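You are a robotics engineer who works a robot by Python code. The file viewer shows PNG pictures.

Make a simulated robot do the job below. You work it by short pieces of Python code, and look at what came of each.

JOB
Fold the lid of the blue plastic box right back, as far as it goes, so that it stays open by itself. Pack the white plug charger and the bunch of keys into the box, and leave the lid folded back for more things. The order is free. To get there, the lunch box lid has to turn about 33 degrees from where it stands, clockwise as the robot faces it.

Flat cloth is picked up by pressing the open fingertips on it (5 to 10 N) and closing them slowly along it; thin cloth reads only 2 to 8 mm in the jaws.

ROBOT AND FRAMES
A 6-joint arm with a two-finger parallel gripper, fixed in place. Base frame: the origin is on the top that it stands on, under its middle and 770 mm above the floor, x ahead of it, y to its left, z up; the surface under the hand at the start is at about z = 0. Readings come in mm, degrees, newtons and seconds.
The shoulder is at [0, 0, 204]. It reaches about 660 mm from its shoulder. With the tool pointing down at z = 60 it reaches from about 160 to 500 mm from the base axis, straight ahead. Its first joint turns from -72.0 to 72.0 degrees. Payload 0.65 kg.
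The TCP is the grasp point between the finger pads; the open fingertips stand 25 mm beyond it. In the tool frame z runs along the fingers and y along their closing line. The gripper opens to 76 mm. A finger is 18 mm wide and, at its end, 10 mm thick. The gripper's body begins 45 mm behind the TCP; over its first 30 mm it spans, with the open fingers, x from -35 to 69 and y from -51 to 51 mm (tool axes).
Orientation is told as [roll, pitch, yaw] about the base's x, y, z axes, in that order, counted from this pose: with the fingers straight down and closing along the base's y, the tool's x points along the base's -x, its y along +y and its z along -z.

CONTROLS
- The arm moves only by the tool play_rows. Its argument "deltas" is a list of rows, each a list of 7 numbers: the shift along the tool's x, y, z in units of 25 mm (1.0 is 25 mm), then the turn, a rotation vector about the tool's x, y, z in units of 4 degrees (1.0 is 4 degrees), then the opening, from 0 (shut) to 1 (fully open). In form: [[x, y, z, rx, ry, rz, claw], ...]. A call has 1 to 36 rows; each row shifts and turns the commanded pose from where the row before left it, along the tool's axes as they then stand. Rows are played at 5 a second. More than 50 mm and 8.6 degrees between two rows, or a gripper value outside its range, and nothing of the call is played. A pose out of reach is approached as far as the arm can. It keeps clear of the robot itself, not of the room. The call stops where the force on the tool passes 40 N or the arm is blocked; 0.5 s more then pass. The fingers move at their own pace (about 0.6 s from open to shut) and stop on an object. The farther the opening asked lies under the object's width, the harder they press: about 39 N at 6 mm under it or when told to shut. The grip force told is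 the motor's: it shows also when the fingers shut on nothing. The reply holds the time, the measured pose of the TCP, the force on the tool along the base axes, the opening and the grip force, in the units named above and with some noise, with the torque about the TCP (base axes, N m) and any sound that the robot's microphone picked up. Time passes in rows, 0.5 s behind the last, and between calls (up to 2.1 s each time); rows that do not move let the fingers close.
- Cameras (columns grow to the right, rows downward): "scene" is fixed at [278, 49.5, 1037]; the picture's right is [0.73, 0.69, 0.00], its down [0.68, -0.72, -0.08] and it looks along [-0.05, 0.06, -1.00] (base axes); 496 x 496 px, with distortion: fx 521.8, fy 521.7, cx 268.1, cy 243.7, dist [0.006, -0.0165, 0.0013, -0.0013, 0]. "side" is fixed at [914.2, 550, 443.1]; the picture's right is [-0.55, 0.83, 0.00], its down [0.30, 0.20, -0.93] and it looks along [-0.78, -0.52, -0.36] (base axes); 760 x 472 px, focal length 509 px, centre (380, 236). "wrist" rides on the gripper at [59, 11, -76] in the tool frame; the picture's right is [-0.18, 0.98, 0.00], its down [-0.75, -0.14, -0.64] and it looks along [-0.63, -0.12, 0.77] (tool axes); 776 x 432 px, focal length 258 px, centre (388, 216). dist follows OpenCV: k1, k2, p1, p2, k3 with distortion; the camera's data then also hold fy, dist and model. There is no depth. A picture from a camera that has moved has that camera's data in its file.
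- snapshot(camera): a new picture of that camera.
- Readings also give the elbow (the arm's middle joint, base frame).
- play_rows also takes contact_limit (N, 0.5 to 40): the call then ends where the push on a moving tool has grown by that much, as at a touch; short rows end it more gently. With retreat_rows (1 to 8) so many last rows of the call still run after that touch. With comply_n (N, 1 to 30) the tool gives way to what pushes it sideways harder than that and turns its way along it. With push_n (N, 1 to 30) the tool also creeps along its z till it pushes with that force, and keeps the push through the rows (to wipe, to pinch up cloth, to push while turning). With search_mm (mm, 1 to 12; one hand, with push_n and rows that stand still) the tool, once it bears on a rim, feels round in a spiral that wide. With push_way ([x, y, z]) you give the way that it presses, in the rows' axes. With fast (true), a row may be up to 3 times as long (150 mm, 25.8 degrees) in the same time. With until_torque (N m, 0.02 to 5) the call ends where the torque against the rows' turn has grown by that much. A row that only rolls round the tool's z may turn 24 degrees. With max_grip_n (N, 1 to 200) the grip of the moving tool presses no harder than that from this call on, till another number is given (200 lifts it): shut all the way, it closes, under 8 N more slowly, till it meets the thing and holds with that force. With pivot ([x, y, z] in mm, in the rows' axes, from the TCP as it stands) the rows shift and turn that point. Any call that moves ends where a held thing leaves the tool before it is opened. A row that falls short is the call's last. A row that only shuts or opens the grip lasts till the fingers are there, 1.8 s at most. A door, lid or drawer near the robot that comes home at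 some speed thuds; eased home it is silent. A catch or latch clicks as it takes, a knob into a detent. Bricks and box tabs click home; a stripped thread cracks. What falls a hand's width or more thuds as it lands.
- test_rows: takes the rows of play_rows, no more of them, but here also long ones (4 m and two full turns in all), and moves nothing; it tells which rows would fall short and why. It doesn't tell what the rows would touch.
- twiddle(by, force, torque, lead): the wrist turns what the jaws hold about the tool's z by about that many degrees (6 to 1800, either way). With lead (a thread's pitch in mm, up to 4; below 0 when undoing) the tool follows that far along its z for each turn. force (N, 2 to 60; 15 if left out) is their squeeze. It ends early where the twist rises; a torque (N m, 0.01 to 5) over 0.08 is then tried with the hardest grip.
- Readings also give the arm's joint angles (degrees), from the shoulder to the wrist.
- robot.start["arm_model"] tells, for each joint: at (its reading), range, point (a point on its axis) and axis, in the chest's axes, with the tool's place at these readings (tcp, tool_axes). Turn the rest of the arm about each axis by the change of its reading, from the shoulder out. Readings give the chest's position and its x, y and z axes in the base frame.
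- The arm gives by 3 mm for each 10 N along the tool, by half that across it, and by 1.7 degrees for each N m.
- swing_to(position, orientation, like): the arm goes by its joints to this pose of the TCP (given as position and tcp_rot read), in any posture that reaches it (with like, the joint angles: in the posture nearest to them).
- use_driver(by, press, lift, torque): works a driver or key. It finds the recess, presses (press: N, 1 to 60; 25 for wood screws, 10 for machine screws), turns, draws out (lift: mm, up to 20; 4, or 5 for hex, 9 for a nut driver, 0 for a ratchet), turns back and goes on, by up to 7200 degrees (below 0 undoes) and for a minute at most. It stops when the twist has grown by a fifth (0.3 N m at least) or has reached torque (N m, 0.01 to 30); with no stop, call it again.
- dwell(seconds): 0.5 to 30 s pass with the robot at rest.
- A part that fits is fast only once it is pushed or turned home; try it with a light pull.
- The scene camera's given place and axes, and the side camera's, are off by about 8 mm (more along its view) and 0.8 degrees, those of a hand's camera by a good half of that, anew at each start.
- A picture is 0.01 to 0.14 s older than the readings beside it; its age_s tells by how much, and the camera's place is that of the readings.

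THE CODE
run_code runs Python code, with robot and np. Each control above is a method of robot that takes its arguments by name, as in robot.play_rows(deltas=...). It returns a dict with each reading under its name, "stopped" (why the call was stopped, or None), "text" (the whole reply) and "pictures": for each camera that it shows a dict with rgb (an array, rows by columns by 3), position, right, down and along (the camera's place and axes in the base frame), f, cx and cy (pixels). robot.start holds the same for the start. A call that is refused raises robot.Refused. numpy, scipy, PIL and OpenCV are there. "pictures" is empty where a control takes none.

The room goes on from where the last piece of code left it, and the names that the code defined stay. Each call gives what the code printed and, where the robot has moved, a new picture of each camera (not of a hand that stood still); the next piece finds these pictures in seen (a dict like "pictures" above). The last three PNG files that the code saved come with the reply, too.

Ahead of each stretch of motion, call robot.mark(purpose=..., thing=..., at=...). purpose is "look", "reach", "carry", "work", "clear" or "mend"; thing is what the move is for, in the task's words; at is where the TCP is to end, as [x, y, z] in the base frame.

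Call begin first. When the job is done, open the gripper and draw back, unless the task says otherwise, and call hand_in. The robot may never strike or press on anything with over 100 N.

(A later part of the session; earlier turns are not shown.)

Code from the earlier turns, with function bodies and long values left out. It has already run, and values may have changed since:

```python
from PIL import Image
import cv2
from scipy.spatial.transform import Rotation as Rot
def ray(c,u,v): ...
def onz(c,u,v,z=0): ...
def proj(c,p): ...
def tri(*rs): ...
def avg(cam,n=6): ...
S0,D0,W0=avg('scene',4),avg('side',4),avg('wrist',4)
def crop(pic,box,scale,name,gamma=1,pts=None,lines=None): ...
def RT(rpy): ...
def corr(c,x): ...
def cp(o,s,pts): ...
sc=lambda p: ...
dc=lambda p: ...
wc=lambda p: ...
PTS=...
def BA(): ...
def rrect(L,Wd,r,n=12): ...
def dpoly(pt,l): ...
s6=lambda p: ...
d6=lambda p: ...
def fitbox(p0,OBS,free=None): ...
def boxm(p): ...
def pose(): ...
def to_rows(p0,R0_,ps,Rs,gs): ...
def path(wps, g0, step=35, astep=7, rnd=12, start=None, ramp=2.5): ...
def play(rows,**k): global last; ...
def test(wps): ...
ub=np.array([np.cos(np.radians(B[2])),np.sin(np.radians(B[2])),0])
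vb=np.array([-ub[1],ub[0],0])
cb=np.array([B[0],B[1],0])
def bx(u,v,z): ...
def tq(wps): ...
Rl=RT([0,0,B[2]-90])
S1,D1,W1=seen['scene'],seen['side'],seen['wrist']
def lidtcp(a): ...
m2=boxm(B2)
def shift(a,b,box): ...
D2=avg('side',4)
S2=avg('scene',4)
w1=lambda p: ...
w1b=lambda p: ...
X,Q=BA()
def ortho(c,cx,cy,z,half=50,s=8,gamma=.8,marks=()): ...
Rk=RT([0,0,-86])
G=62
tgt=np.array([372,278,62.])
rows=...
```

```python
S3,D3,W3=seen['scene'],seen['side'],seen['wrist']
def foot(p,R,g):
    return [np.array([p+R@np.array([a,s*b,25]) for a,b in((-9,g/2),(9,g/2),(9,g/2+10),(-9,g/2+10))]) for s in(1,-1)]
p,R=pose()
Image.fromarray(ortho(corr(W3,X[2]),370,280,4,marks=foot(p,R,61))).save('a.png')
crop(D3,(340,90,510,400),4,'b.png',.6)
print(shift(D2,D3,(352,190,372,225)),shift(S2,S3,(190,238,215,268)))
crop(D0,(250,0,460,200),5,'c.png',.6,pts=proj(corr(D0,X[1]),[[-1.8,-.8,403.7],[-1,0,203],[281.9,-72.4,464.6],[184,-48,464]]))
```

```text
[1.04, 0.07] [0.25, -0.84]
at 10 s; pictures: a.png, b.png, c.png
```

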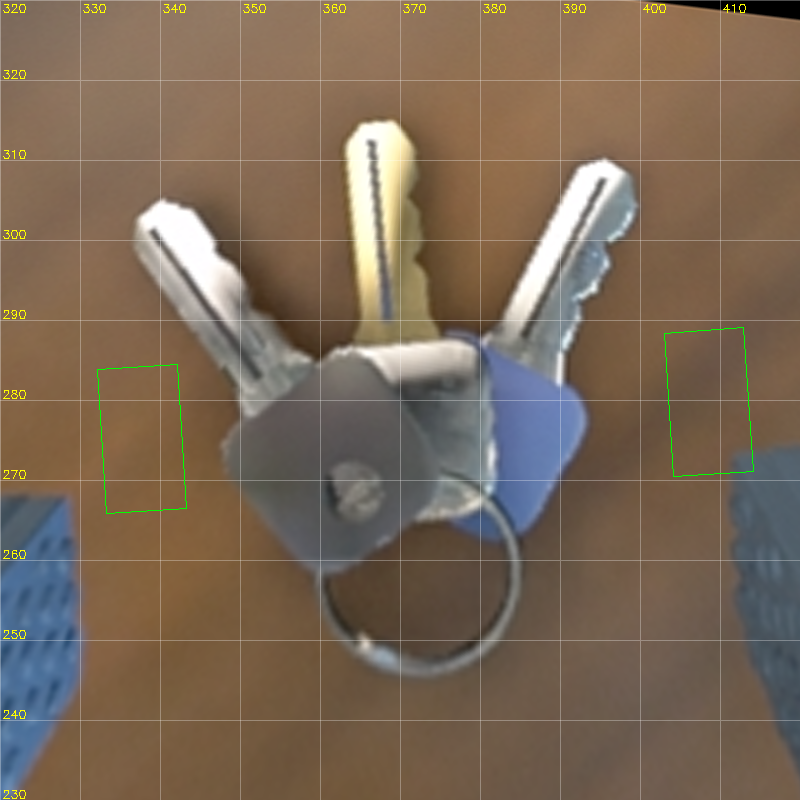

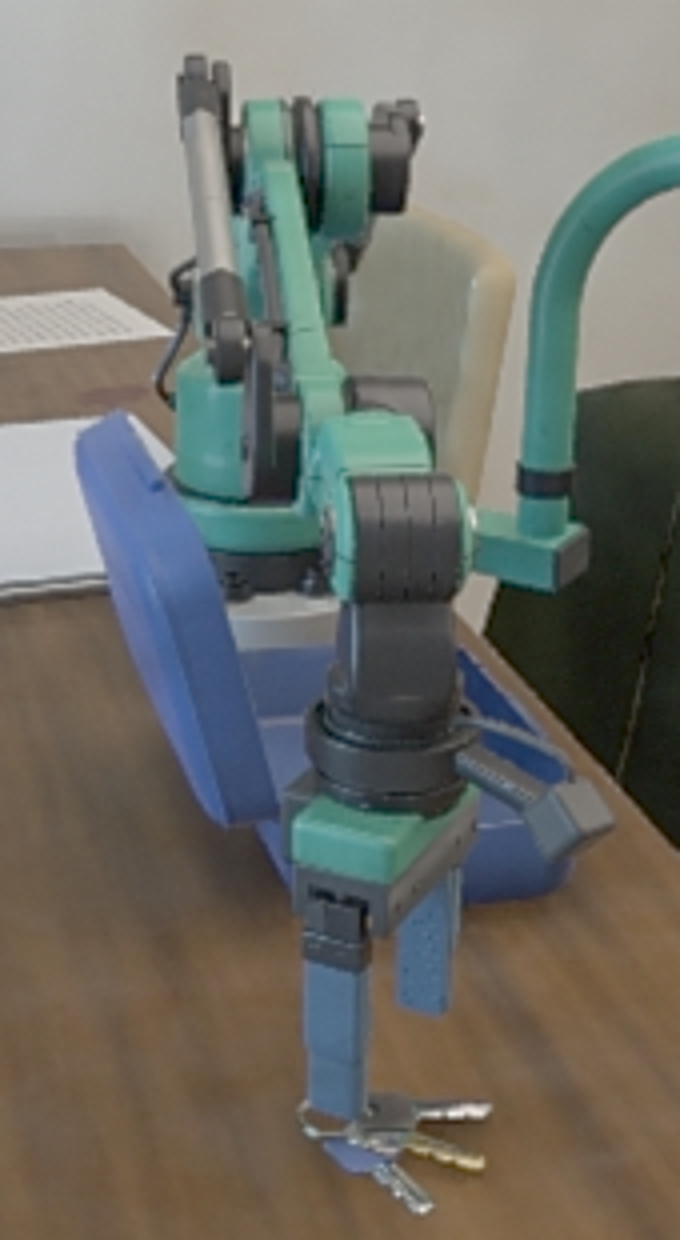

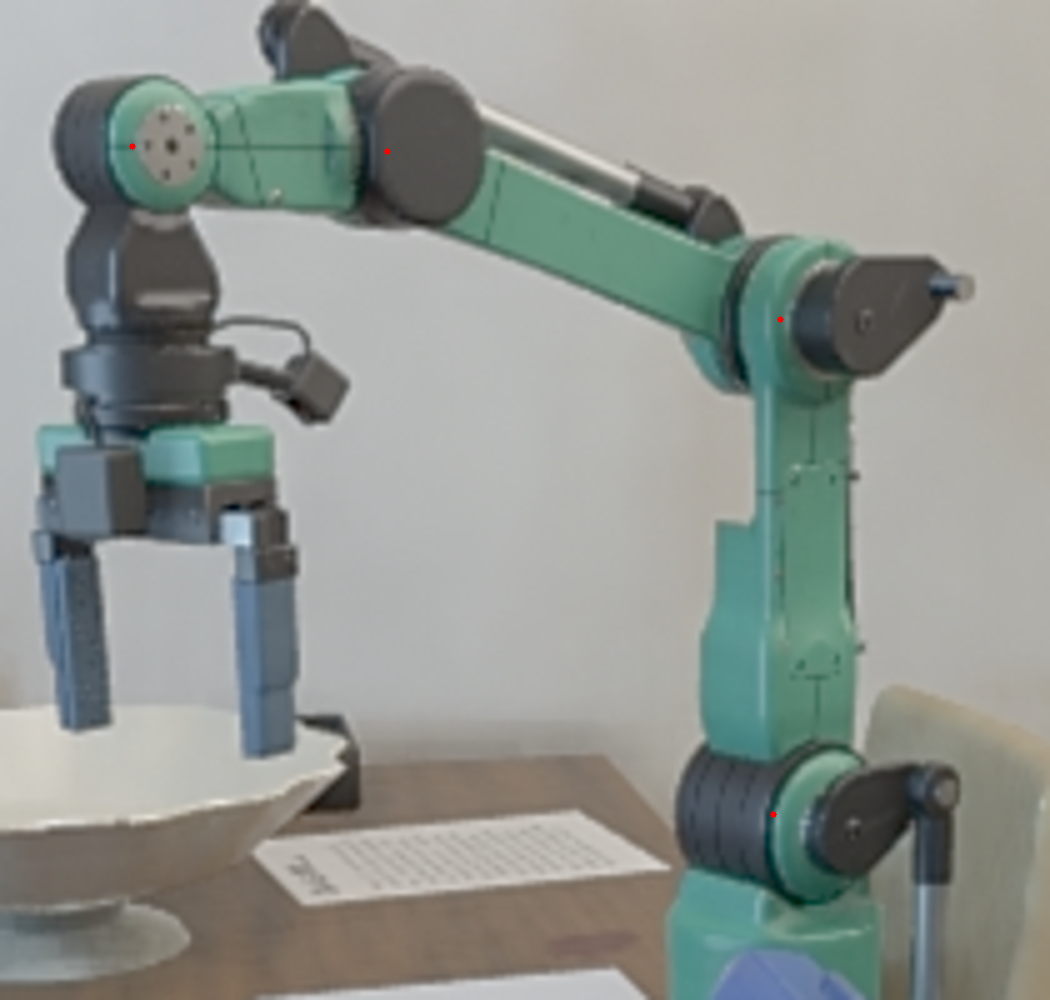

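```python
Rk=RT([0,0,-85.5]); p0,Ra=pose()
zs=[58,53,48,43,38,34,31,29,27.5,26.5,25.5,24.5,23.5]
ps=[np.r_[p0[:2]+(np.array([370.7,277.5])-p0[:2])*min(1,(i+1)/4),z] for i,z in enumerate(zs)]
r=play(to_rows(p0,Ra,ps,[Rk]*len(ps),[62]*len(ps)),contact_limit=3.0)
```

```text
13 rows
t: 13.2
position: [369.8, 278.7, 24.7]
tcp_rot: [0.1, 0.2, -85.4]
ft_force: [-0.5, -0.6, 0.3]
wrist_torque: [-0.04, 0.0, 0.01]
gripper_width: 60.8
grip_force: 0.1
joint angles: [-37.0, 67.0, 0.0, 117.1, 0.0, 89.8, 122.5]
elbow: [150.3, 110.6, 280.5]
joints allow a turn about the tool's z of: [50.0, -290.0]
stopped in row 12: the force on the tool changed by as much as was asked; the commanded pose now lies on the row's line, as far along as the tool got
at 13 s; pictures: scene, wrist, side
```

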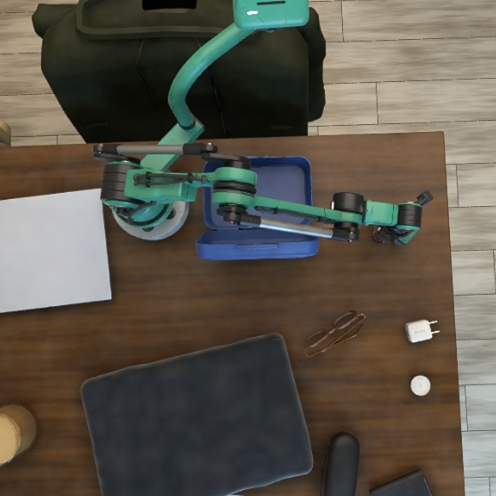

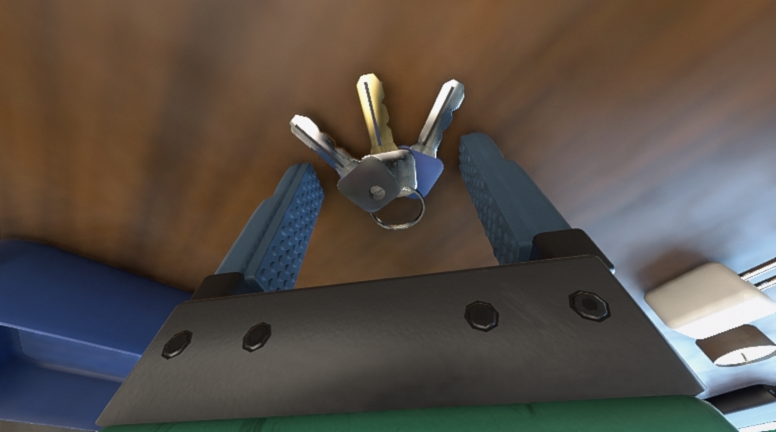

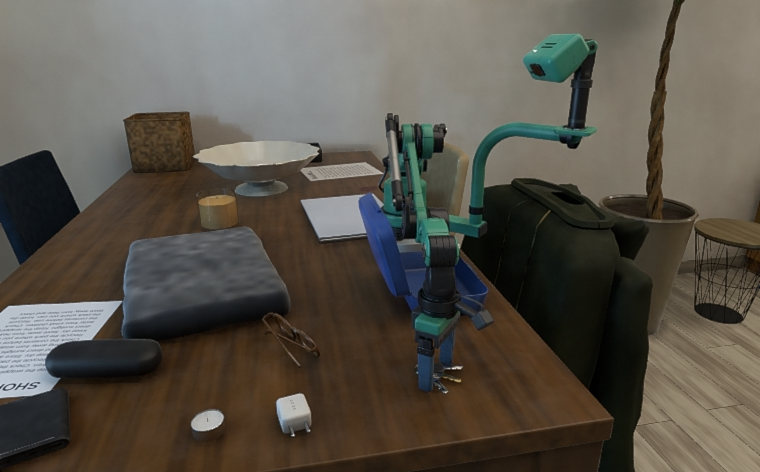

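```python
r=play([[0,0,-0.012,0,0,0,0.0],[0,0,0,0,0,0,0],[0,0,0,0,0,0,0],[0,0,0,0,0,0,0]],max_grip_n=16)
```

```text
4 rows
t: 14.9
position: [369.3, 278.3, 24.7]
tcp_rot: [0.2, 0.2, -85.4]
ft_force: [-0.4, -0.4, -0.5]
mean force: [-0.22, -0.26, 0.16]
wrist_torque: [0.02, 0.0, 0.0]
gripper_width: 50.0
grip_force: 13.6
joint angles: [-37.0, 66.7, 0.0, 117.3, 0.0, 89.8, 122.5]
elbow: [146.9, 111.2, 281.8]
joints allow a turn about the tool's z of: [50.0, -290.0]
at 15 s; pictures: scene, wrist, side
```

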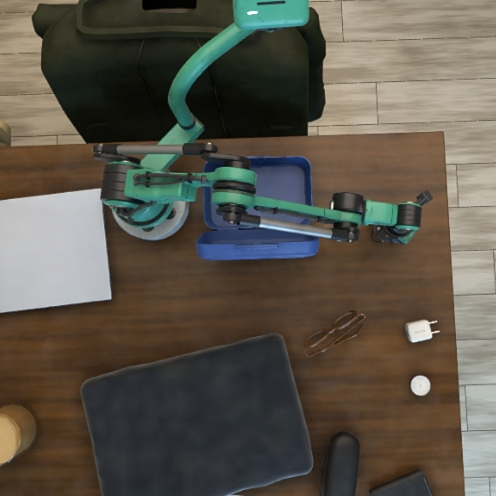

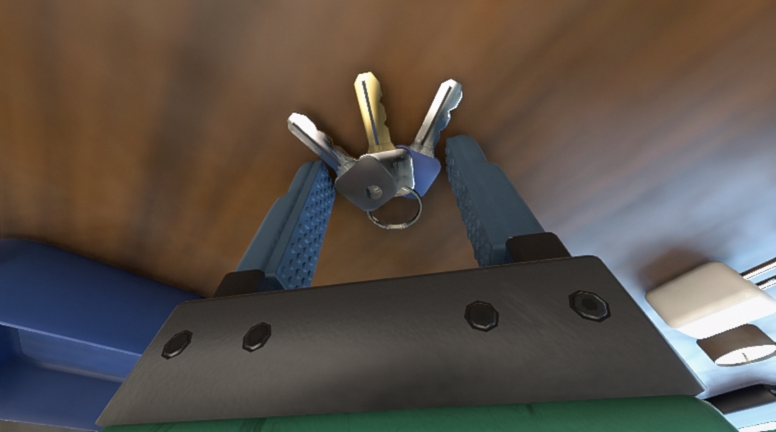

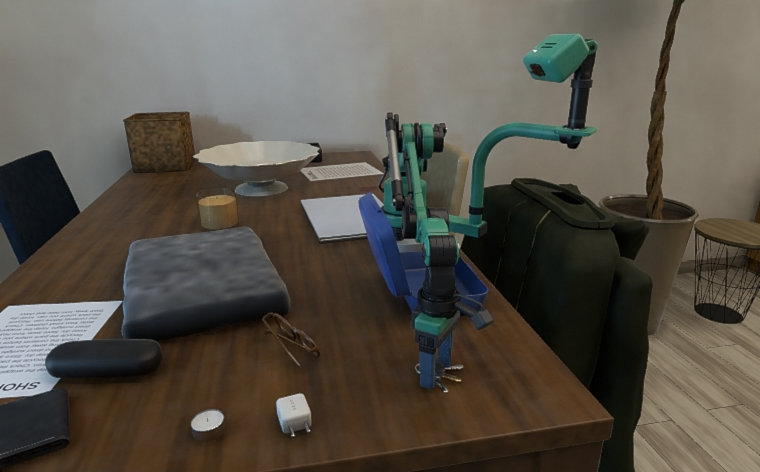

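```python
p0,Ra=pose()
Rkb=RT([0,0,-68]); kp=bx(-8,-3,28)
robot.mark(purpose='carry',thing='bunch of keys',at=kp.tolist())
rows=path([(p0+[0,0,45],Rk,0),(bx(165,-30,118),RT([0,0,-79]),0),(bx(10,-3,118),Rkb,0),(bx(-8,-3,90),Rkb,0),(bx(-8,-3,55),Rkb,0)],0,step=28,rnd=12,ramp=4)
print(robot.test_rows(deltas=rows+[[0,0,28/25,0,0,0,0]])['text'])
r=play(rows)
```

```text
would fall short: row 19 (row 19: joint 3 at its end (1 is at the shoulder); short by 5.0 mm and 0.0 degrees; no clear posture reaches the last pose from here; it does with the tool turned by [-6.0, 14.0, 0.0] degrees about the base axes)
18 rows
t: 18.6
position: [136.7, 149.4, 68.8]
tcp_rot: [-0.1, -0.2, -68.1]
ft_force: [-0.3, -0.2, 0.0]
wrist_torque: [0.01, -0.01, -0.01]
gripper_width: 38.4
grip_force: 0.0
joint angles: [-47.7, -1.0, 0.0, 147.7, -0.1, 90.2, 115.8]
elbow: [-2.4, -4.7, 405.0]
joints allow a turn about the tool's z of: [50.0, -280.0]
stopped in row 17: the held thing left the tool; the commanded pose is now the measured one
at 19 s; pictures: scene, wrist, side
```

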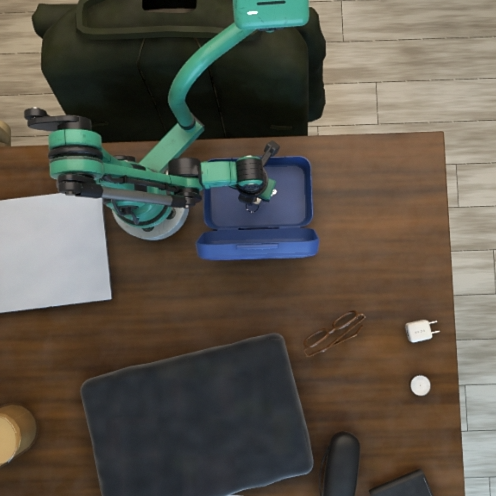

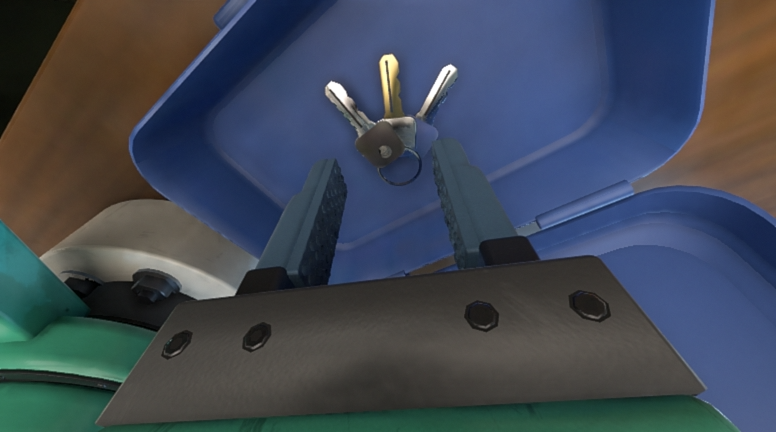

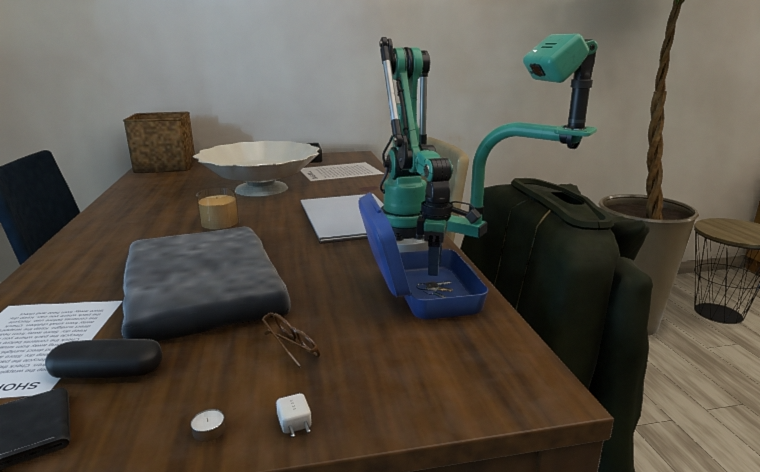

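```python
S4,D4,W4=seen['scene'],seen['side'],seen['wrist']
for uv in [(383,152),(328,84),(389,55),(455,67),(398,186)]:
    q=onz(corr(W4,X[2]),*uv,7)-cb; print('key pt u,v',round(q@ub),round(q@vb))
def dens(l,n=4): return np.concatenate([np.linspace(l[i],l[i+1],max(2,int(np.linalg.norm(l[i+1]-l[i])/n))) for i in range(len(l)-1)])
LID=np.concatenate([dens(m2['lrim']),dens(m2['ltop']),dens(np.array([bx(-36,-114,187),bx(36,-114,187)]))])
def ik(p,R):
    w=p-166*R[:,2]-np.array([-1,0,203.]); az=np.arctan2(w[1],w[0]); r=np.hypot(w[0],w[1])-100; d=np.hypot(r,w[2])
    e=np.arctan2(w[2],r)+np.arccos(min(1,d/400))
    return az,np.array([[0,203],[200*np.cos(e),203+200*np.sin(e)],[r,203+w[2]],[r+100,203+w[2]]])
def clear(p,R):
    az,J=ik(p,R); a=np.array([np.cos(az),np.sin(az),0]); b=np.array([-a[1],a[0],0])
    return min(np.hypot(max(0,dpoly(np.array([q@a,q[2]]),J)-32),max(0,abs(q@b)-55)) for q in LID)
CH=np.array([551.5,174.5,0])
for yaw,t in ((-125,40),(-125,45),(-125,50),(-130,40),(-130,45),(-135,35),(-135,40),(-135,45),(-140,35),(-140,40)):
    R=RT([0,t,yaw]); h=-np.array([np.cos(np.radians(yaw)),np.sin(np.radians(yaw)),0])
    g=CH+[0,0,2.5+9*np.sin(np.radians(t))]+5*h-25*R[:,2]; az,J=ik(g,R)
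    print(yaw,t,round(np.degrees(az),1),J[1],J[2],'clear',round(clear(g,R),1))
print(ik(np.array([369.3,278.3,24.7]),Rk))
```

```text
key pt u,v -14 -10
key pt u,v -16 34
key pt u,v 14 27
key pt u,v 37 7
key pt u,v -19 -34
-125 40 9.1 [199.8 212.6] [391.2 154.6] clear 0.0
-125 45 8.1 [199. 223.] [382.7 143.9] clear 0.0
-125 50 7.1 [198.6 226.3] [375.1 132.2] clear 0.0
-130 40 10.0 [198.4 228.5] [384.2 154.6] clear 0.0
-130 45 9.1 [197.3 235.9] [374.8 143.9] clear 0.0
-135 35 11.9 [198.7 225.6] [389.  164.1] clear 0.0
-135 40 11.0 [196.7 239.1] [378.  154.6] clear 0.0
-135 45 10.2 [195.5 245.3] [367.9 143.9] clear 0.0
-140 35 12.8 [197.4 235. ] [384.4 164.1] clear 0.0
-140 40 12.1 [195.2 246.7] [372.7 154.6] clear 0.0
(np.float64(0.6444941571262387), array([[  0. , 203. ],
       [184.4, 280.3],
       [363.2, 190.7],
       [463.2, 190.7]]))
at 19 s; pictures: none, as the robot has not moved
```

```python
def dist_axis(p,R):
    az,J=ik(p,R); a=np.array([np.cos(az),np.sin(az),0]); L3=np.array([a*j[0]+[-1,0,j[1]] for j in J])
    return min(dpoly(q,L3) for q in LID)
def grasp(dy,t,roll,fwd=3,zl=2.5,CH=CH,cy=55):
    R=RT([0,t,cy-180-dy]); h=np.array([np.cos(np.radians(cy-dy)),np.sin(np.radians(cy-dy)),0])
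    R=Rot.from_rotvec(-h*np.radians(roll)).as_matrix()@R
    return CH+[0,0,zl+9*np.sin(np.radians(t))+36*abs(np.sin(np.radians(roll)))]+fwd*h-25*R[:,2],R
for dy,roll in ((0,0),(5,0),(10,0),(15,0),(20,0),(37,0),(0,5),(5,5),(8,5),(0,10),(5,8)):
    print(dy,roll,[(t,round(ik(*grasp(dy,t,roll))[1][1,1]),round(dist_axis(*grasp(dy,t,roll)))) for t in (35,40,45,50,55,60)])
az,J=ik(np.array([373.1,277.4,63.2]),Rk); a=np.array([np.cos(az),np.sin(az),0]); b=np.array([-a[1],a[0],0]); L3=np.array([a*j[0]+[-1,0,j[1]] for j in J])
c=corr(S3,X[0]); crop(c,(90,130,450,270),4,'a.png',.7,lines=[proj(c,L3+k*b) for k in(-30,0,30)])
az,J=ik(np.array([281.9,-72.4,298.7]),RT([0,0,0])); a=np.array([np.cos(az),np.sin(az),0]); L3=np.array([a*j[0]+[-1,0,j[1]] for j in J])
c=corr(D0,X[1]); th=np.linspace(0,6.283,30)[:,None]
crop(c,(250,0,460,200),5,'b.png',.6,lines=[proj(c,L3)]+[proj(c,q+30*(np.cos(th)*a+np.sin(th)*np.array([0,0,1]))) for q in L3])
```

```text
0 0 [(35, 184, 6), (40, 216, 33), (45, 225, 41), (50, 228, 43), (55, 227, 42), (60, 223, 39)]
5 0 [(35, 216, 30), (40, 231, 42), (45, 238, 46), (50, 240, 45), (55, 239, 43), (60, 234, 39)]
10 0 [(35, 229, 39), (40, 242, 46), (45, 247, 46), (50, 249, 43), (55, 247, 40), (60, 243, 37)]
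15 0 [(35, 238, 42), (40, 249, 45), (45, 254, 43), (50, 256, 40), (55, 254, 36), (60, 249, 32)]
20 0 [(35, 244, 43), (40, 254, 42), (45, 259, 39), (50, 261, 35), (55, 259, 30), (60, 254, 26)]
37 0 [(35, 253, 33), (40, 262, 27), (45, 267, 20), (50, 268, 13), (55, 266, 7), (60, 261, 1)]
0 5 [(35, 226, 38), (40, 237, 45), (45, 241, 48), (50, 241, 47), (55, 238, 44), (60, 232, 41)]
5 5 [(35, 237, 43), (40, 246, 48), (45, 250, 47), (50, 250, 45), (55, 247, 43), (60, 242, 39)]
8 5 [(35, 242, 45), (40, 250, 47), (45, 254, 46), (50, 254, 43), (55, 252, 40), (60, 247, 37)]
0 10 [(35, 245, 47), (40, 251, 50), (45, 252, 49), (50, 251, 47), (55, 247, 45), (60, 240, 42)]
5 8 [(35, 246, 46), (40, 253, 48), (45, 256, 46), (50, 255, 44), (55, 252, 42), (60, 246, 39)]
at 19 s; pictures: a.png, b.png
```

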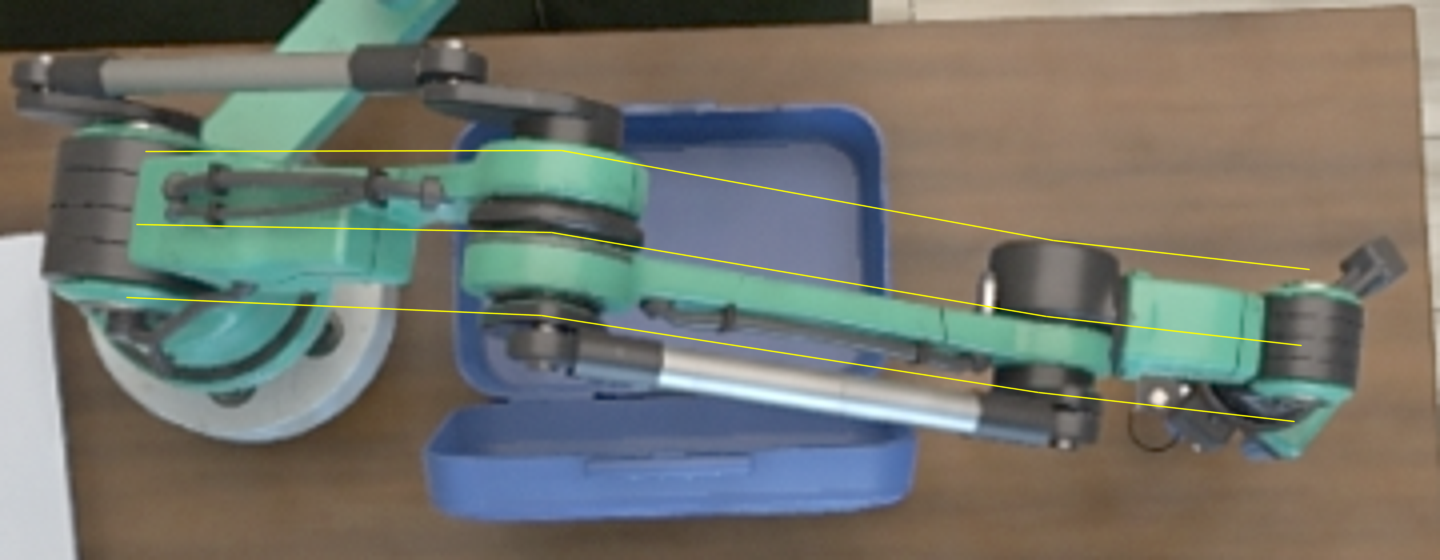

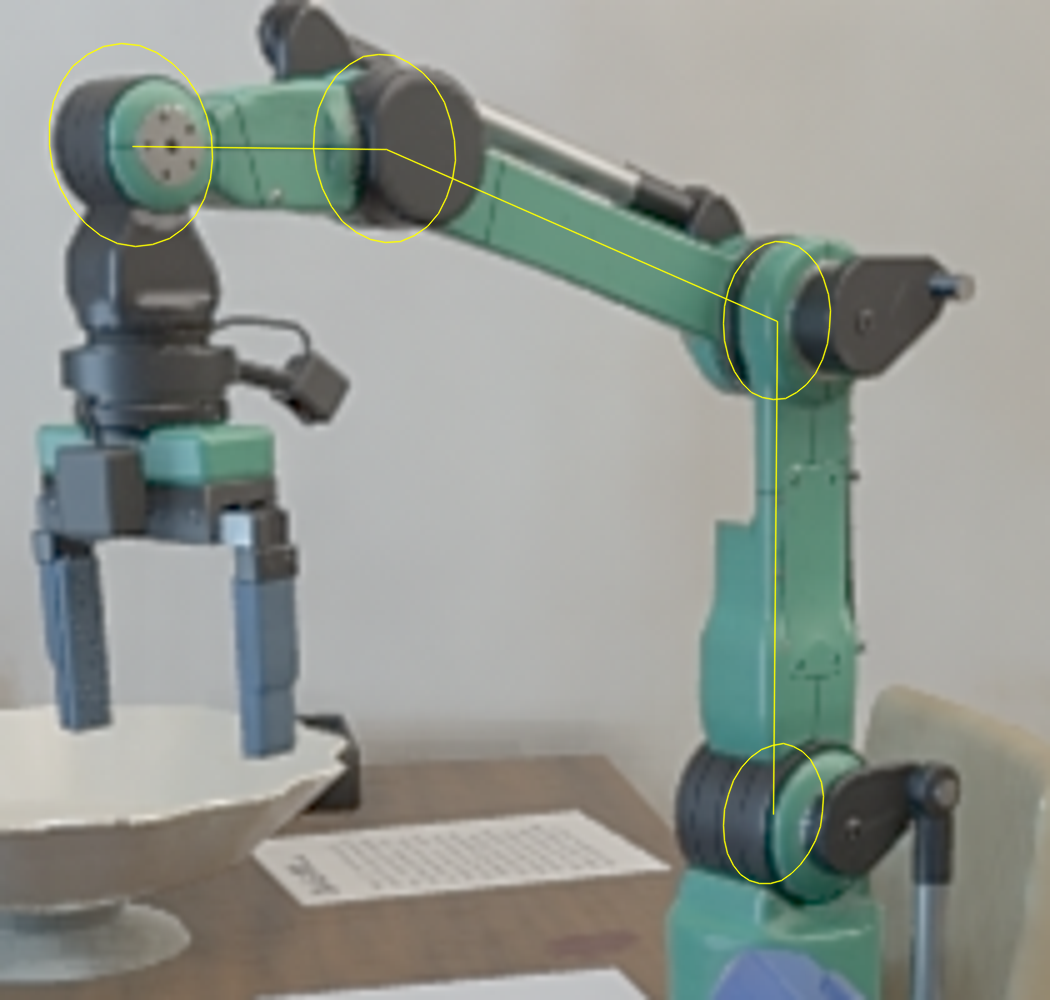

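```python
def rows_poses(rows,start=None):
    p,R=start or pose(); out=[]
    for r in rows:
        p=p+R@(np.array(r[:3])*25); R=R@Rot.from_rotvec(np.radians(np.array(r[3:6])*4)).as_matrix(); out.append((p,R))
    return out
RIM=dens(m2['rim'])
def hand_clear(p,R,P):
    q=(P-p)@R; d=[]
    for lo,hi in (((-9,-42,-45),(9,42,25)),((-35,-55,-130),(69,55,-45)),((60,-10,-125),(100,35,-80)),((-30,-30,-195),(30,30,-130))):
        d.append(np.linalg.norm(np.maximum(0,np.maximum(np.array(lo)-q,q-np.array(hi))),axis=1).min())
    return min(d)
g,Rc=grasp(4,42,4); hc=np.array([np.cos(np.radians(51)),np.sin(np.radians(51)),0])
preg=g+[0,0,45]-25*hc
p0,Ra=pose(); G=56
rows=path([(bx(5,-3,118),Ra,44),(bx(230,-25,150),RT([0,18,-98]),G),([490,165,125],Rc,G),(preg,Rc,G)],38.4,step=36,rnd=14,ramp=3)
print(robot.test_rows(deltas=rows)['text'],g,preg)
for p,R in rows_poses(rows): print(p,round(dist_axis(p,R)),round(hand_clear(p,R,LID)),round(hand_clear(p,R,RIM)))
Sc,Dc=corr(S0,X[0]),corr(D0,X[1])
print('glasses',[onz(Sc,*uv,30) for uv in [(305,343),(308,357),(354,311),(366,317)]])
GL=np.concatenate([dens(np.array([onz(Sc,*uv,z) for uv in [(305,343),(308,357),(360,337),(366,317),(354,311),(305,343)]])) for z in (10,45)])
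print(hand_clear(g,Rc,GL),hand_clear(g,Rc,np.array([[623-13,100+13,16.]])))
```

```text
every row is in reach [541.9 164.6  29.6] [526.1 145.2  74.6]
[137.8 150.4  74.5] 120 46 41
[141.1 153.4  91.4] 129 49 47
[150.3 161.3 114.4] 143 51 60
[174.6 181.2 123.2] 144 43 59
[201.5 203.2 128.1] 141 33 59
[228.5 225.2 133. ] 140 37 63
[255.4 247.2 138. ] 140 52 68
[282.4 269.2 142.9] 141 70 85
[309.3 290.1 147.6] 142 91 113
[336.4 288.1 147.6] 133 90 129
[363.6 266.8 143.7] 118 73 134
[390.8 244.9 139.7] 106 58 137
[418.  223.  135.7] 96 55 142
[445.2 201.1 131.6] 92 59 153
[472.3 179.3 127.4] 93 68 169
[496.6 161.7 114.5] 92 83 183
[513.1 152.3  92.7] 87 98 190
[522.9 147.   79.1] 83 110 195
[526.1 145.2  74.6] 81 114 197
glasses [array([405.5,   8. ,  30. ]), array([427.6,  -7.4,  30. ]), array([432.9, 116.6,  30. ]), array([457.4, 123.9,  30. ])]
17.687665745394142 42.355008552021694
at 20 s; pictures: scene, wrist, side
```

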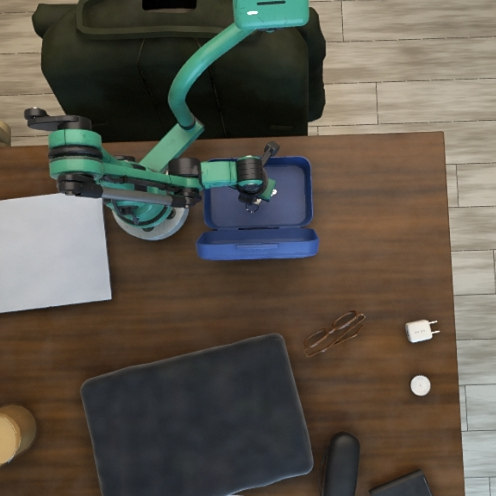

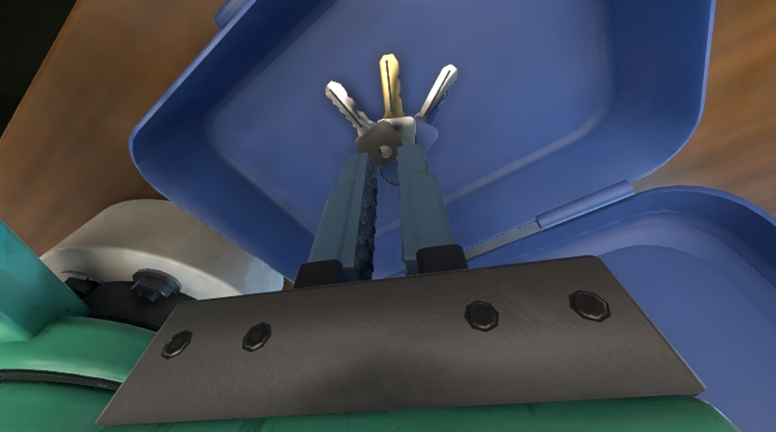

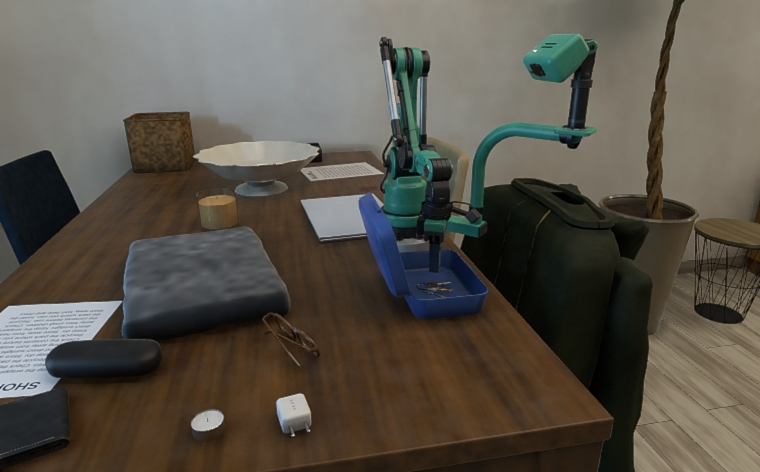

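```python
rows=path([(bx(5,-3,122),Ra,36),(bx(150,-12,155),RT([0,9,-86]),G),(bx(225,-55,160),RT([0,20,-102]),G),([490,165,128],Rc,G),(preg,Rc,G)],15,step=35,rnd=16,ramp=3)
print(robot.test_rows(deltas=rows)['text'])
print([(round(dist_axis(p,R)),round(hand_clear(p,R,LID))) for p,R in rows_poses(rows)])
assert min(hand_clear(p,R,LID) for p,R in rows_poses(rows))>28
robot.mark(purpose='reach',thing='white plug charger',at=g.tolist())
r=play(rows,max_grip_n=200)
```

```text
every row is in reach
[(120, 46), (129, 49), (144, 51), (147, 46), (147, 40), (147, 44), (147, 59), (147, 67), (146, 73), (141, 79), (128, 70), (114, 58), (103, 57), (98, 62), (97, 71), (93, 84), (87, 99), (83, 110), (81, 114)]
19 rows
t: 24.5
position: [524.5, 145.5, 76.7]
tcp_rot: [5.3, 42.0, -125.5]
ft_force: [0.4, -0.1, 0.2]
wrist_torque: [0.0, -0.01, -0.01]
gripper_width: 56.7
grip_force: 0.1
joint angles: [-8.2, 63.1, 0.0, 118.8, 29.4, 58.3, 127.2]
elbow: [175.4, 25.1, 293.1]
joints allow a turn about the tool's z of: [40.0, -300.0]
at 24 s; pictures: scene, wrist, side
```

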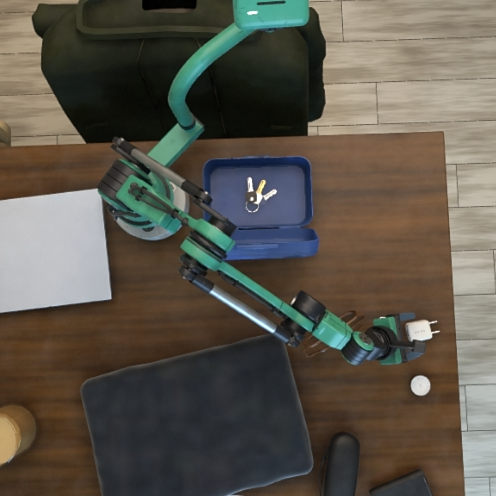

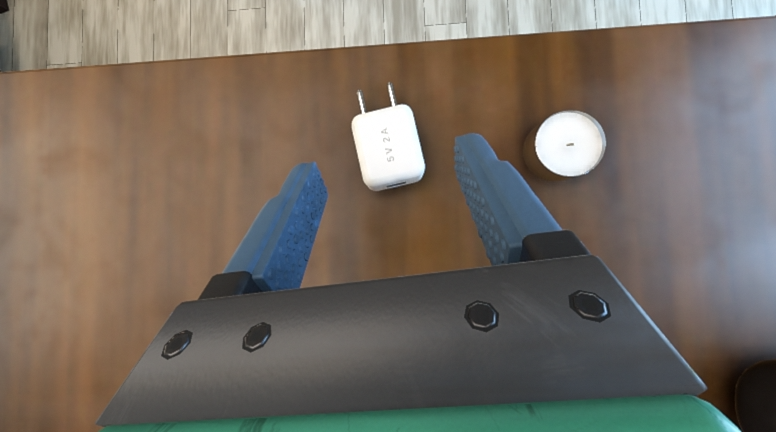

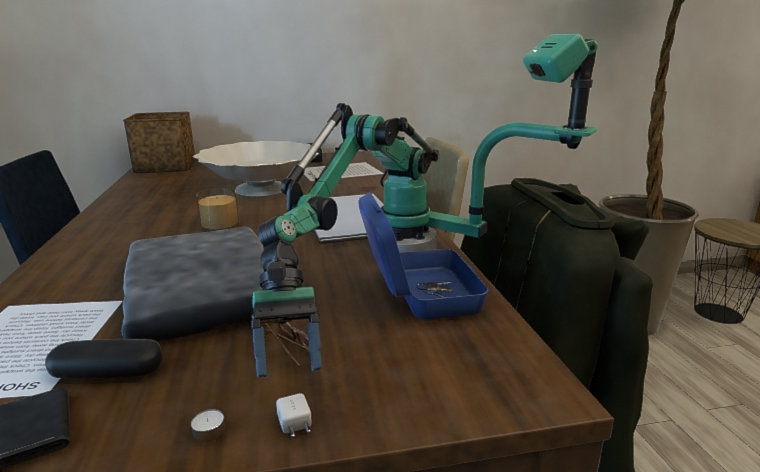

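```python
S5,D5,W5=seen['scene'],seen['side'],seen['wrist']
c=corr(W5,X[2])
print(tri(ray(c,388,145),ray(Dc,*cp((265,385),16,(448,320))),ray(corr(W1,X[2]),*w1b((303,314)))))
Image.fromarray(ortho(c,550,175,22,marks=foot(g,Rc,56),gamma=1.3)).save('a.png')
```

```text
(array([551.5, 173.8,  25.2]), [np.float64(1.3232419341493193), np.float64(0.7871236925530773), np.float64(1.2702601824397832)])
at 24 s; pictures: a.png
```

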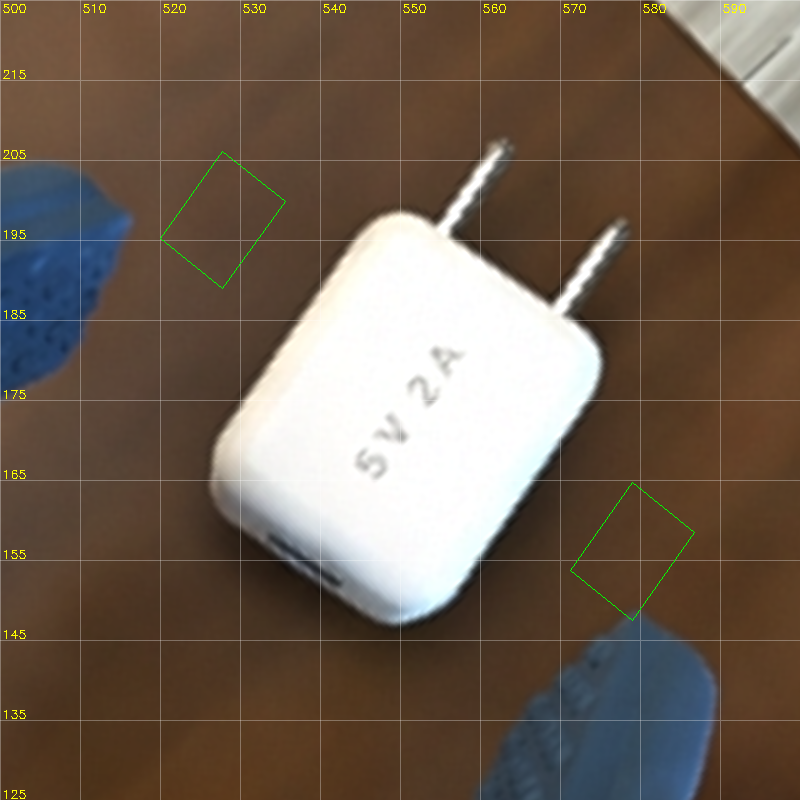

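```python
g,Rc=grasp(4,42,4,fwd=4,zl=3,CH=np.array([551.1,173.7,0]))
rows=path([(g,Rc,G)],G,step=12,start=(preg,Rc),ramp=3)
print(robot.test_rows(deltas=rows)['text'],g,dist_axis(g,Rc))
r=play(rows)
```

```text
every row is in reach [542.1 164.6  30.1] 48.15846794299774
8 rows
t: 26.3
position: [542.2, 165.3, 29.5]
tcp_rot: [5.3, 42.0, -125.5]
ft_force: [-0.3, -1.3, 0.2]
wrist_torque: [-0.02, 0.01, 0.04]
gripper_width: 56.7
grip_force: 0.0
joint angles: [-10.3, 77.9, 0.0, 117.7, 28.2, 57.3, 129.4]
elbow: [189.9, 34.8, 244.6]
joints allow a turn about the tool's z of: [40.0, -300.0]
at 26 s; pictures: scene, wrist, side
```

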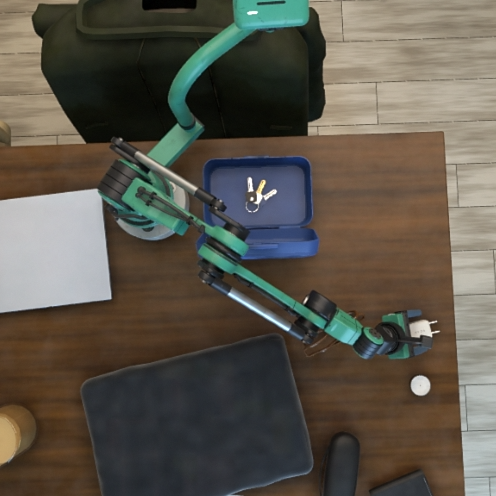

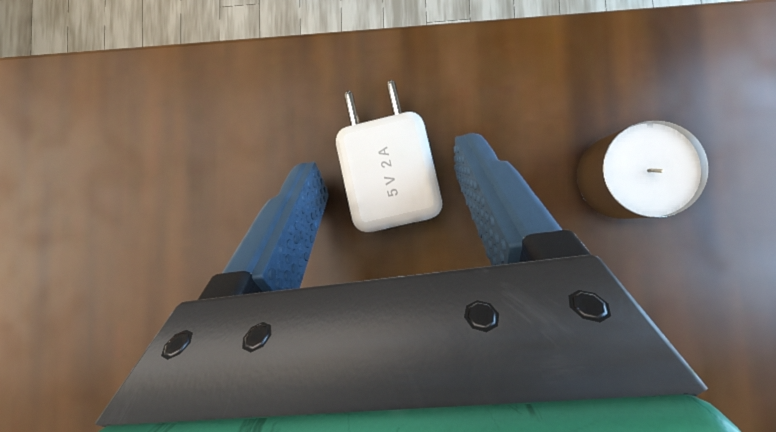

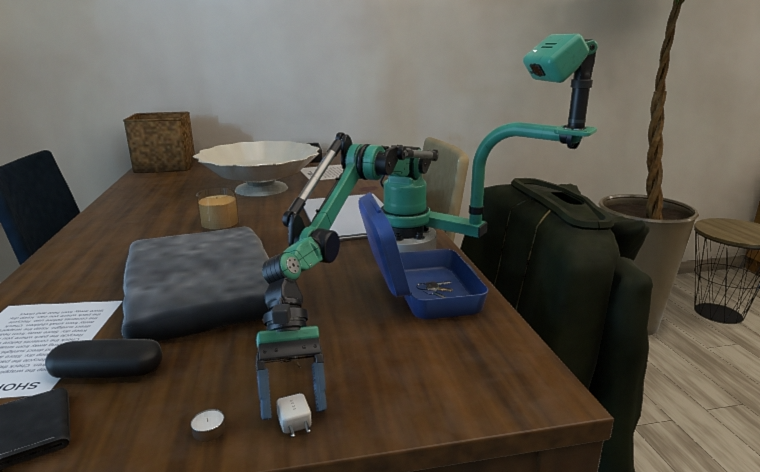

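```python
r=play([[0,0,0,0,0,0,0]]*2,max_grip_n=28)
def ok(p,R):
    az,J=ik(p,R); j2=np.degrees(np.arctan2(J[1,0],J[1,1]-203)); d=J[2]-J[1]; j3=np.degrees(np.arctan2(d[0],d[1])); return round(j2),round(j3),round(j3-j2)
# charger body and prongs in the tool frame (aligned with the pads)
Rlev=RT([0,42,-126]); cc=Rc.T@(np.array([551.1,173.7,13.5])-g)
hh=np.array([np.cos(np.radians(54)),np.sin(np.radians(54)),0]); ww=np.array([-hh[1],hh[0],0])
CP=np.array([cc+Rlev.T@(a*hh+b*ww+[0,0,z]) for a,b,z in [(a,b,z) for a in(-21,21) for b in(-17,17) for z in(-12,12)]+[(41,10,-2),(41,-10,-2)]])
for yaw,t in ((-100,18),(-100,22),(-90,22),(-90,26),(-80,26),(-80,30),(-72,34)):
    R=RT([0,t,yaw]); p=bx(54,12,0)-R@cc; p[2]+=2.5-(p+CP@R.T)[:,2].min(); w=p+CP@R.T-cb
    print(yaw,t,p,ok(p,R),'umax',round((w@ub).max()),'vmax',round((w@vb).max()),round(hand_clear(p,R,LID)),round(hand_clear(p,R,RIM)),round(dist_axis(p,R)),tq([(p+[0,0,100],R),(p,R)])[:100])
```

```text
2 rows
t: 27.7
position: [542.1, 165.3, 29.5]
tcp_rot: [5.2, 42.0, -125.5]
ft_force: [0.3, -0.4, -0.3]
mean force: [-0.05, 0.1, 0.28]
wrist_torque: [0.01, -0.01, 0.0]
gripper_width: 36.1
grip_force: 25.9
joint angles: [-10.3, 77.9, 0.0, 117.7, 28.2, 57.3, 129.4]
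elbow: [189.9, 34.8, 244.6]
joints allow a turn about the tool's z of: [40.0, -300.0]
-100 18 [169.3 198.4  42.4] (19, 164, 145) umax 90 vmax 41 28 19 91 every row is in reach
-100 22 [169.1 197.   40.9] (20, 168, 148) umax 91 vmax 42 23 20 83 would fall short: row 2 (row 2: joint 3 at its end (1 is at the shoulder); short by 4.0 mm and 0.0 d
-90 22 [170.2 196.8  40.9] (21, 167, 146) umax 88 vmax 46 22 18 74 every row is in reach
-90 26 [170.2 195.5  39.3] (24, 171, 148) umax 88 vmax 47 17 19 64 would fall short: row 2 (row 2: joint 3 at its end (1 is at the shoulder); short by 10.0 mm and 0.0 
-80 26 [171.5 195.6  39.3] (25, 169, 144) umax 84 vmax 50 13 15 56 would fall short: row 2 (row 2: joint 3 at its end (1 is at the shoulder); short by 5.0 mm and 0.0 d
-80 30 [171.7 194.2  37.5] (28, 173, 145) umax 85 vmax 50 2 15 45 would fall short: row 2 (row 2: joint 3 at its end (1 is at the shoulder); short by 14.0 mm and 0.0 
-72 34 [173.4 193.3  35.5] (32, 174, 141) umax 81 vmax 52 0 10 30 would fall short: row 2 (row 2: joint 3 at its end (1 is at the shoulder); short by 18.0 mm and 0.0
at 28 s; pictures: scene, wrist, side
```

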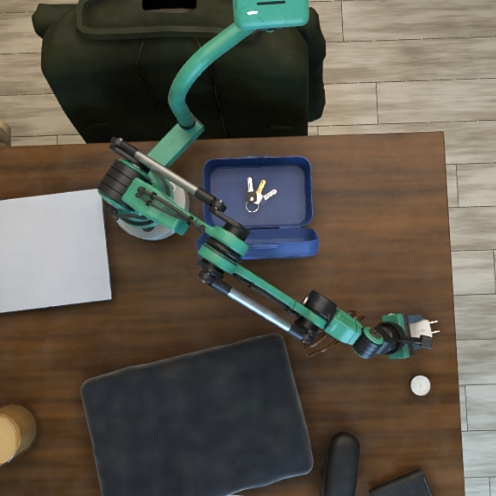

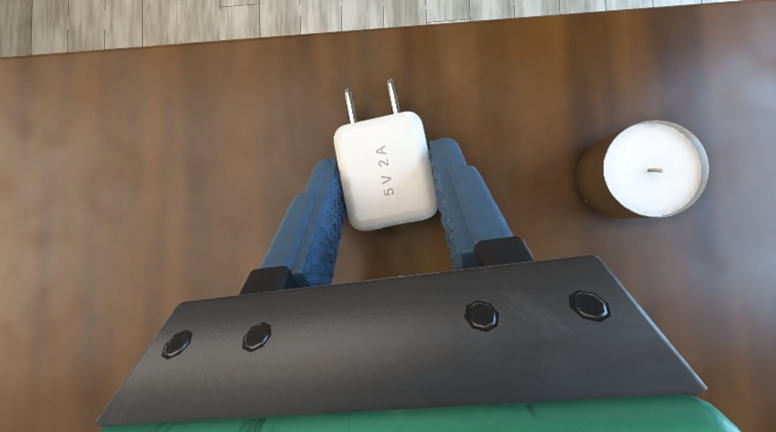

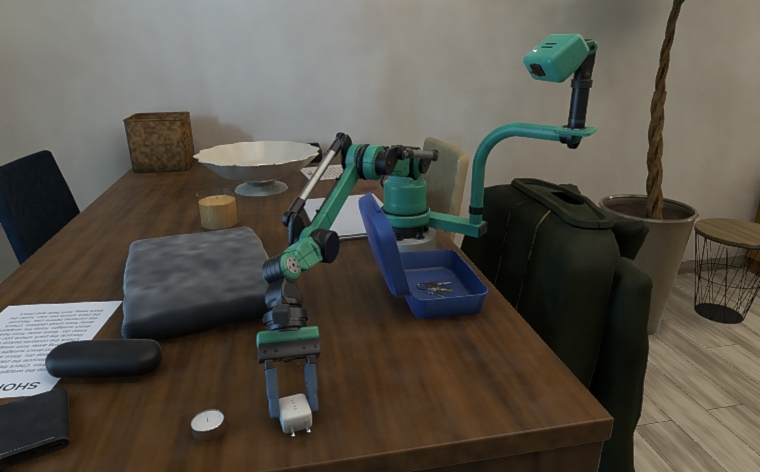

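```python
Rp=RT([0,19,-96]); pp=bx(53,12,0)-Rp@cc; pp[2]+=2.5-(pp+CP@Rp.T)[:,2].min()
rows=path([(g+[-8,-3,55],Rc,0),([495,175,135],Rc,0),(bx(225,-45,165),RT([0,26,-108]),0),(bx(150,8,158),RT([0,19,-99]),0),(pp+[5,5,85],Rp,0),(pp+[0,0,14],Rp,0)],0,step=30,rnd=14,ramp=3.5,start=(g,Rc))
print(robot.test_rows(deltas=rows)['text'])
ch=[(round(dist_axis(p,R)),round(hand_clear(p,R,LID)),round(min(dpoly(q,m2['rim']) for q in p+CP@R.T))) for p,R in rows_poses(rows,(g,Rc))]
print(ch)
assert min(c[1] for c in ch)>22 and min(c[0] for c in ch)>47 and min(c[2] for c in ch)>9
robot.mark(purpose='carry',thing='white plug charger',at=pp.tolist())
r=play(rows)
```

```text
every row is in reach
[(51, 130, 270), (58, 127, 268), (71, 120, 265), (85, 108, 257), (95, 93, 242), (100, 82, 226), (100, 72, 205), (100, 67, 185), (104, 61, 167), (111, 64, 153), (122, 72, 144), (134, 81, 138), (142, 80, 127), (147, 72, 111), (147, 64, 98), (147, 52, 80), (146, 42, 62), (138, 41, 52), (127, 38, 39), (109, 32, 17), (97, 28, 17), (91, 29, 21), (90, 30, 22)]
23 rows
t: 32.6
position: [170.0, 198.0, 56.0]
tcp_rot: [0.0, 19.2, -96.1]
ft_force: [0.5, -0.2, -0.7]
wrist_torque: [0.03, 0.0, 0.01]
gripper_width: 36.1
grip_force: 26.3
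joint angles: [-41.1, 13.0, 0.0, 158.8, 13.4, 76.0, 135.6]
elbow: [32.5, 27.6, 400.0]
joints allow a turn about the tool's z of: [30.0, -300.0]
at 33 s; pictures: scene, wrist, side
```

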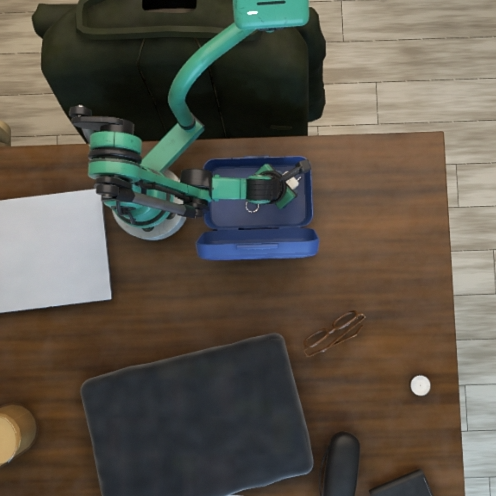

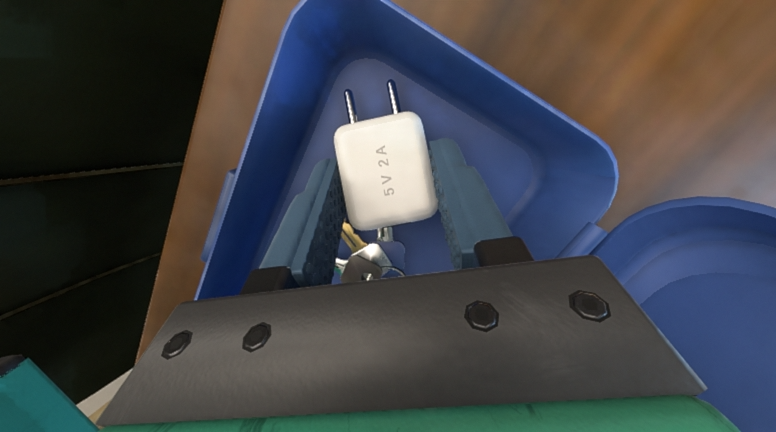

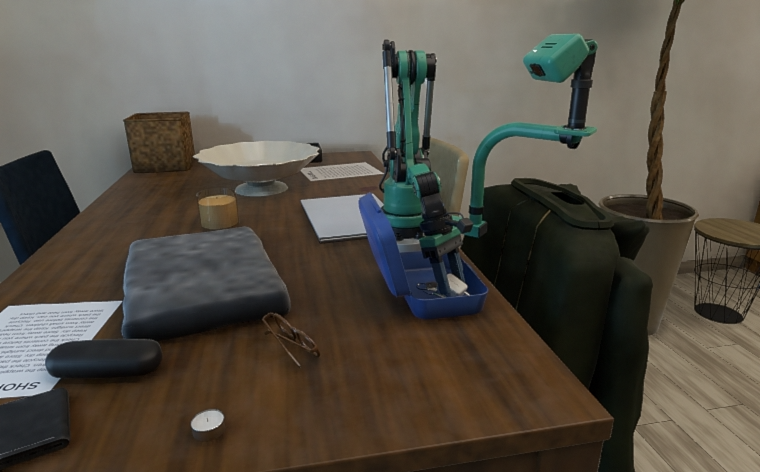

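```python
st=pp+[0,0,14]
ps=[pp+[0,0,z] for z in (10,6,3,1,-1,-3)]
r=play(to_rows(st,Rp,ps,[Rp]*len(ps),[0]*len(ps)),contact_limit=2.5)
```

```text
6 rows
t: 34.1
position: [169.8, 197.5, 45.0]
tcp_rot: [0.0, 19.2, -96.1]
ft_force: [0.1, -0.5, -0.5]
wrist_torque: [-0.02, -0.04, -0.01]
gripper_width: 35.7
grip_force: 23.4
joint angles: [-41.2, 18.1, 0.0, 164.1, 13.3, 76.0, 135.8]
elbow: [47.9, 38.5, 392.1]
joints allow a turn about the tool's z of: [30.0, -300.0]
stopped in row 5: the force on the tool changed by as much as was asked; the commanded pose now lies on the row's line, as far along as the tool got
at 34 s; pictures: scene, wrist, side
```

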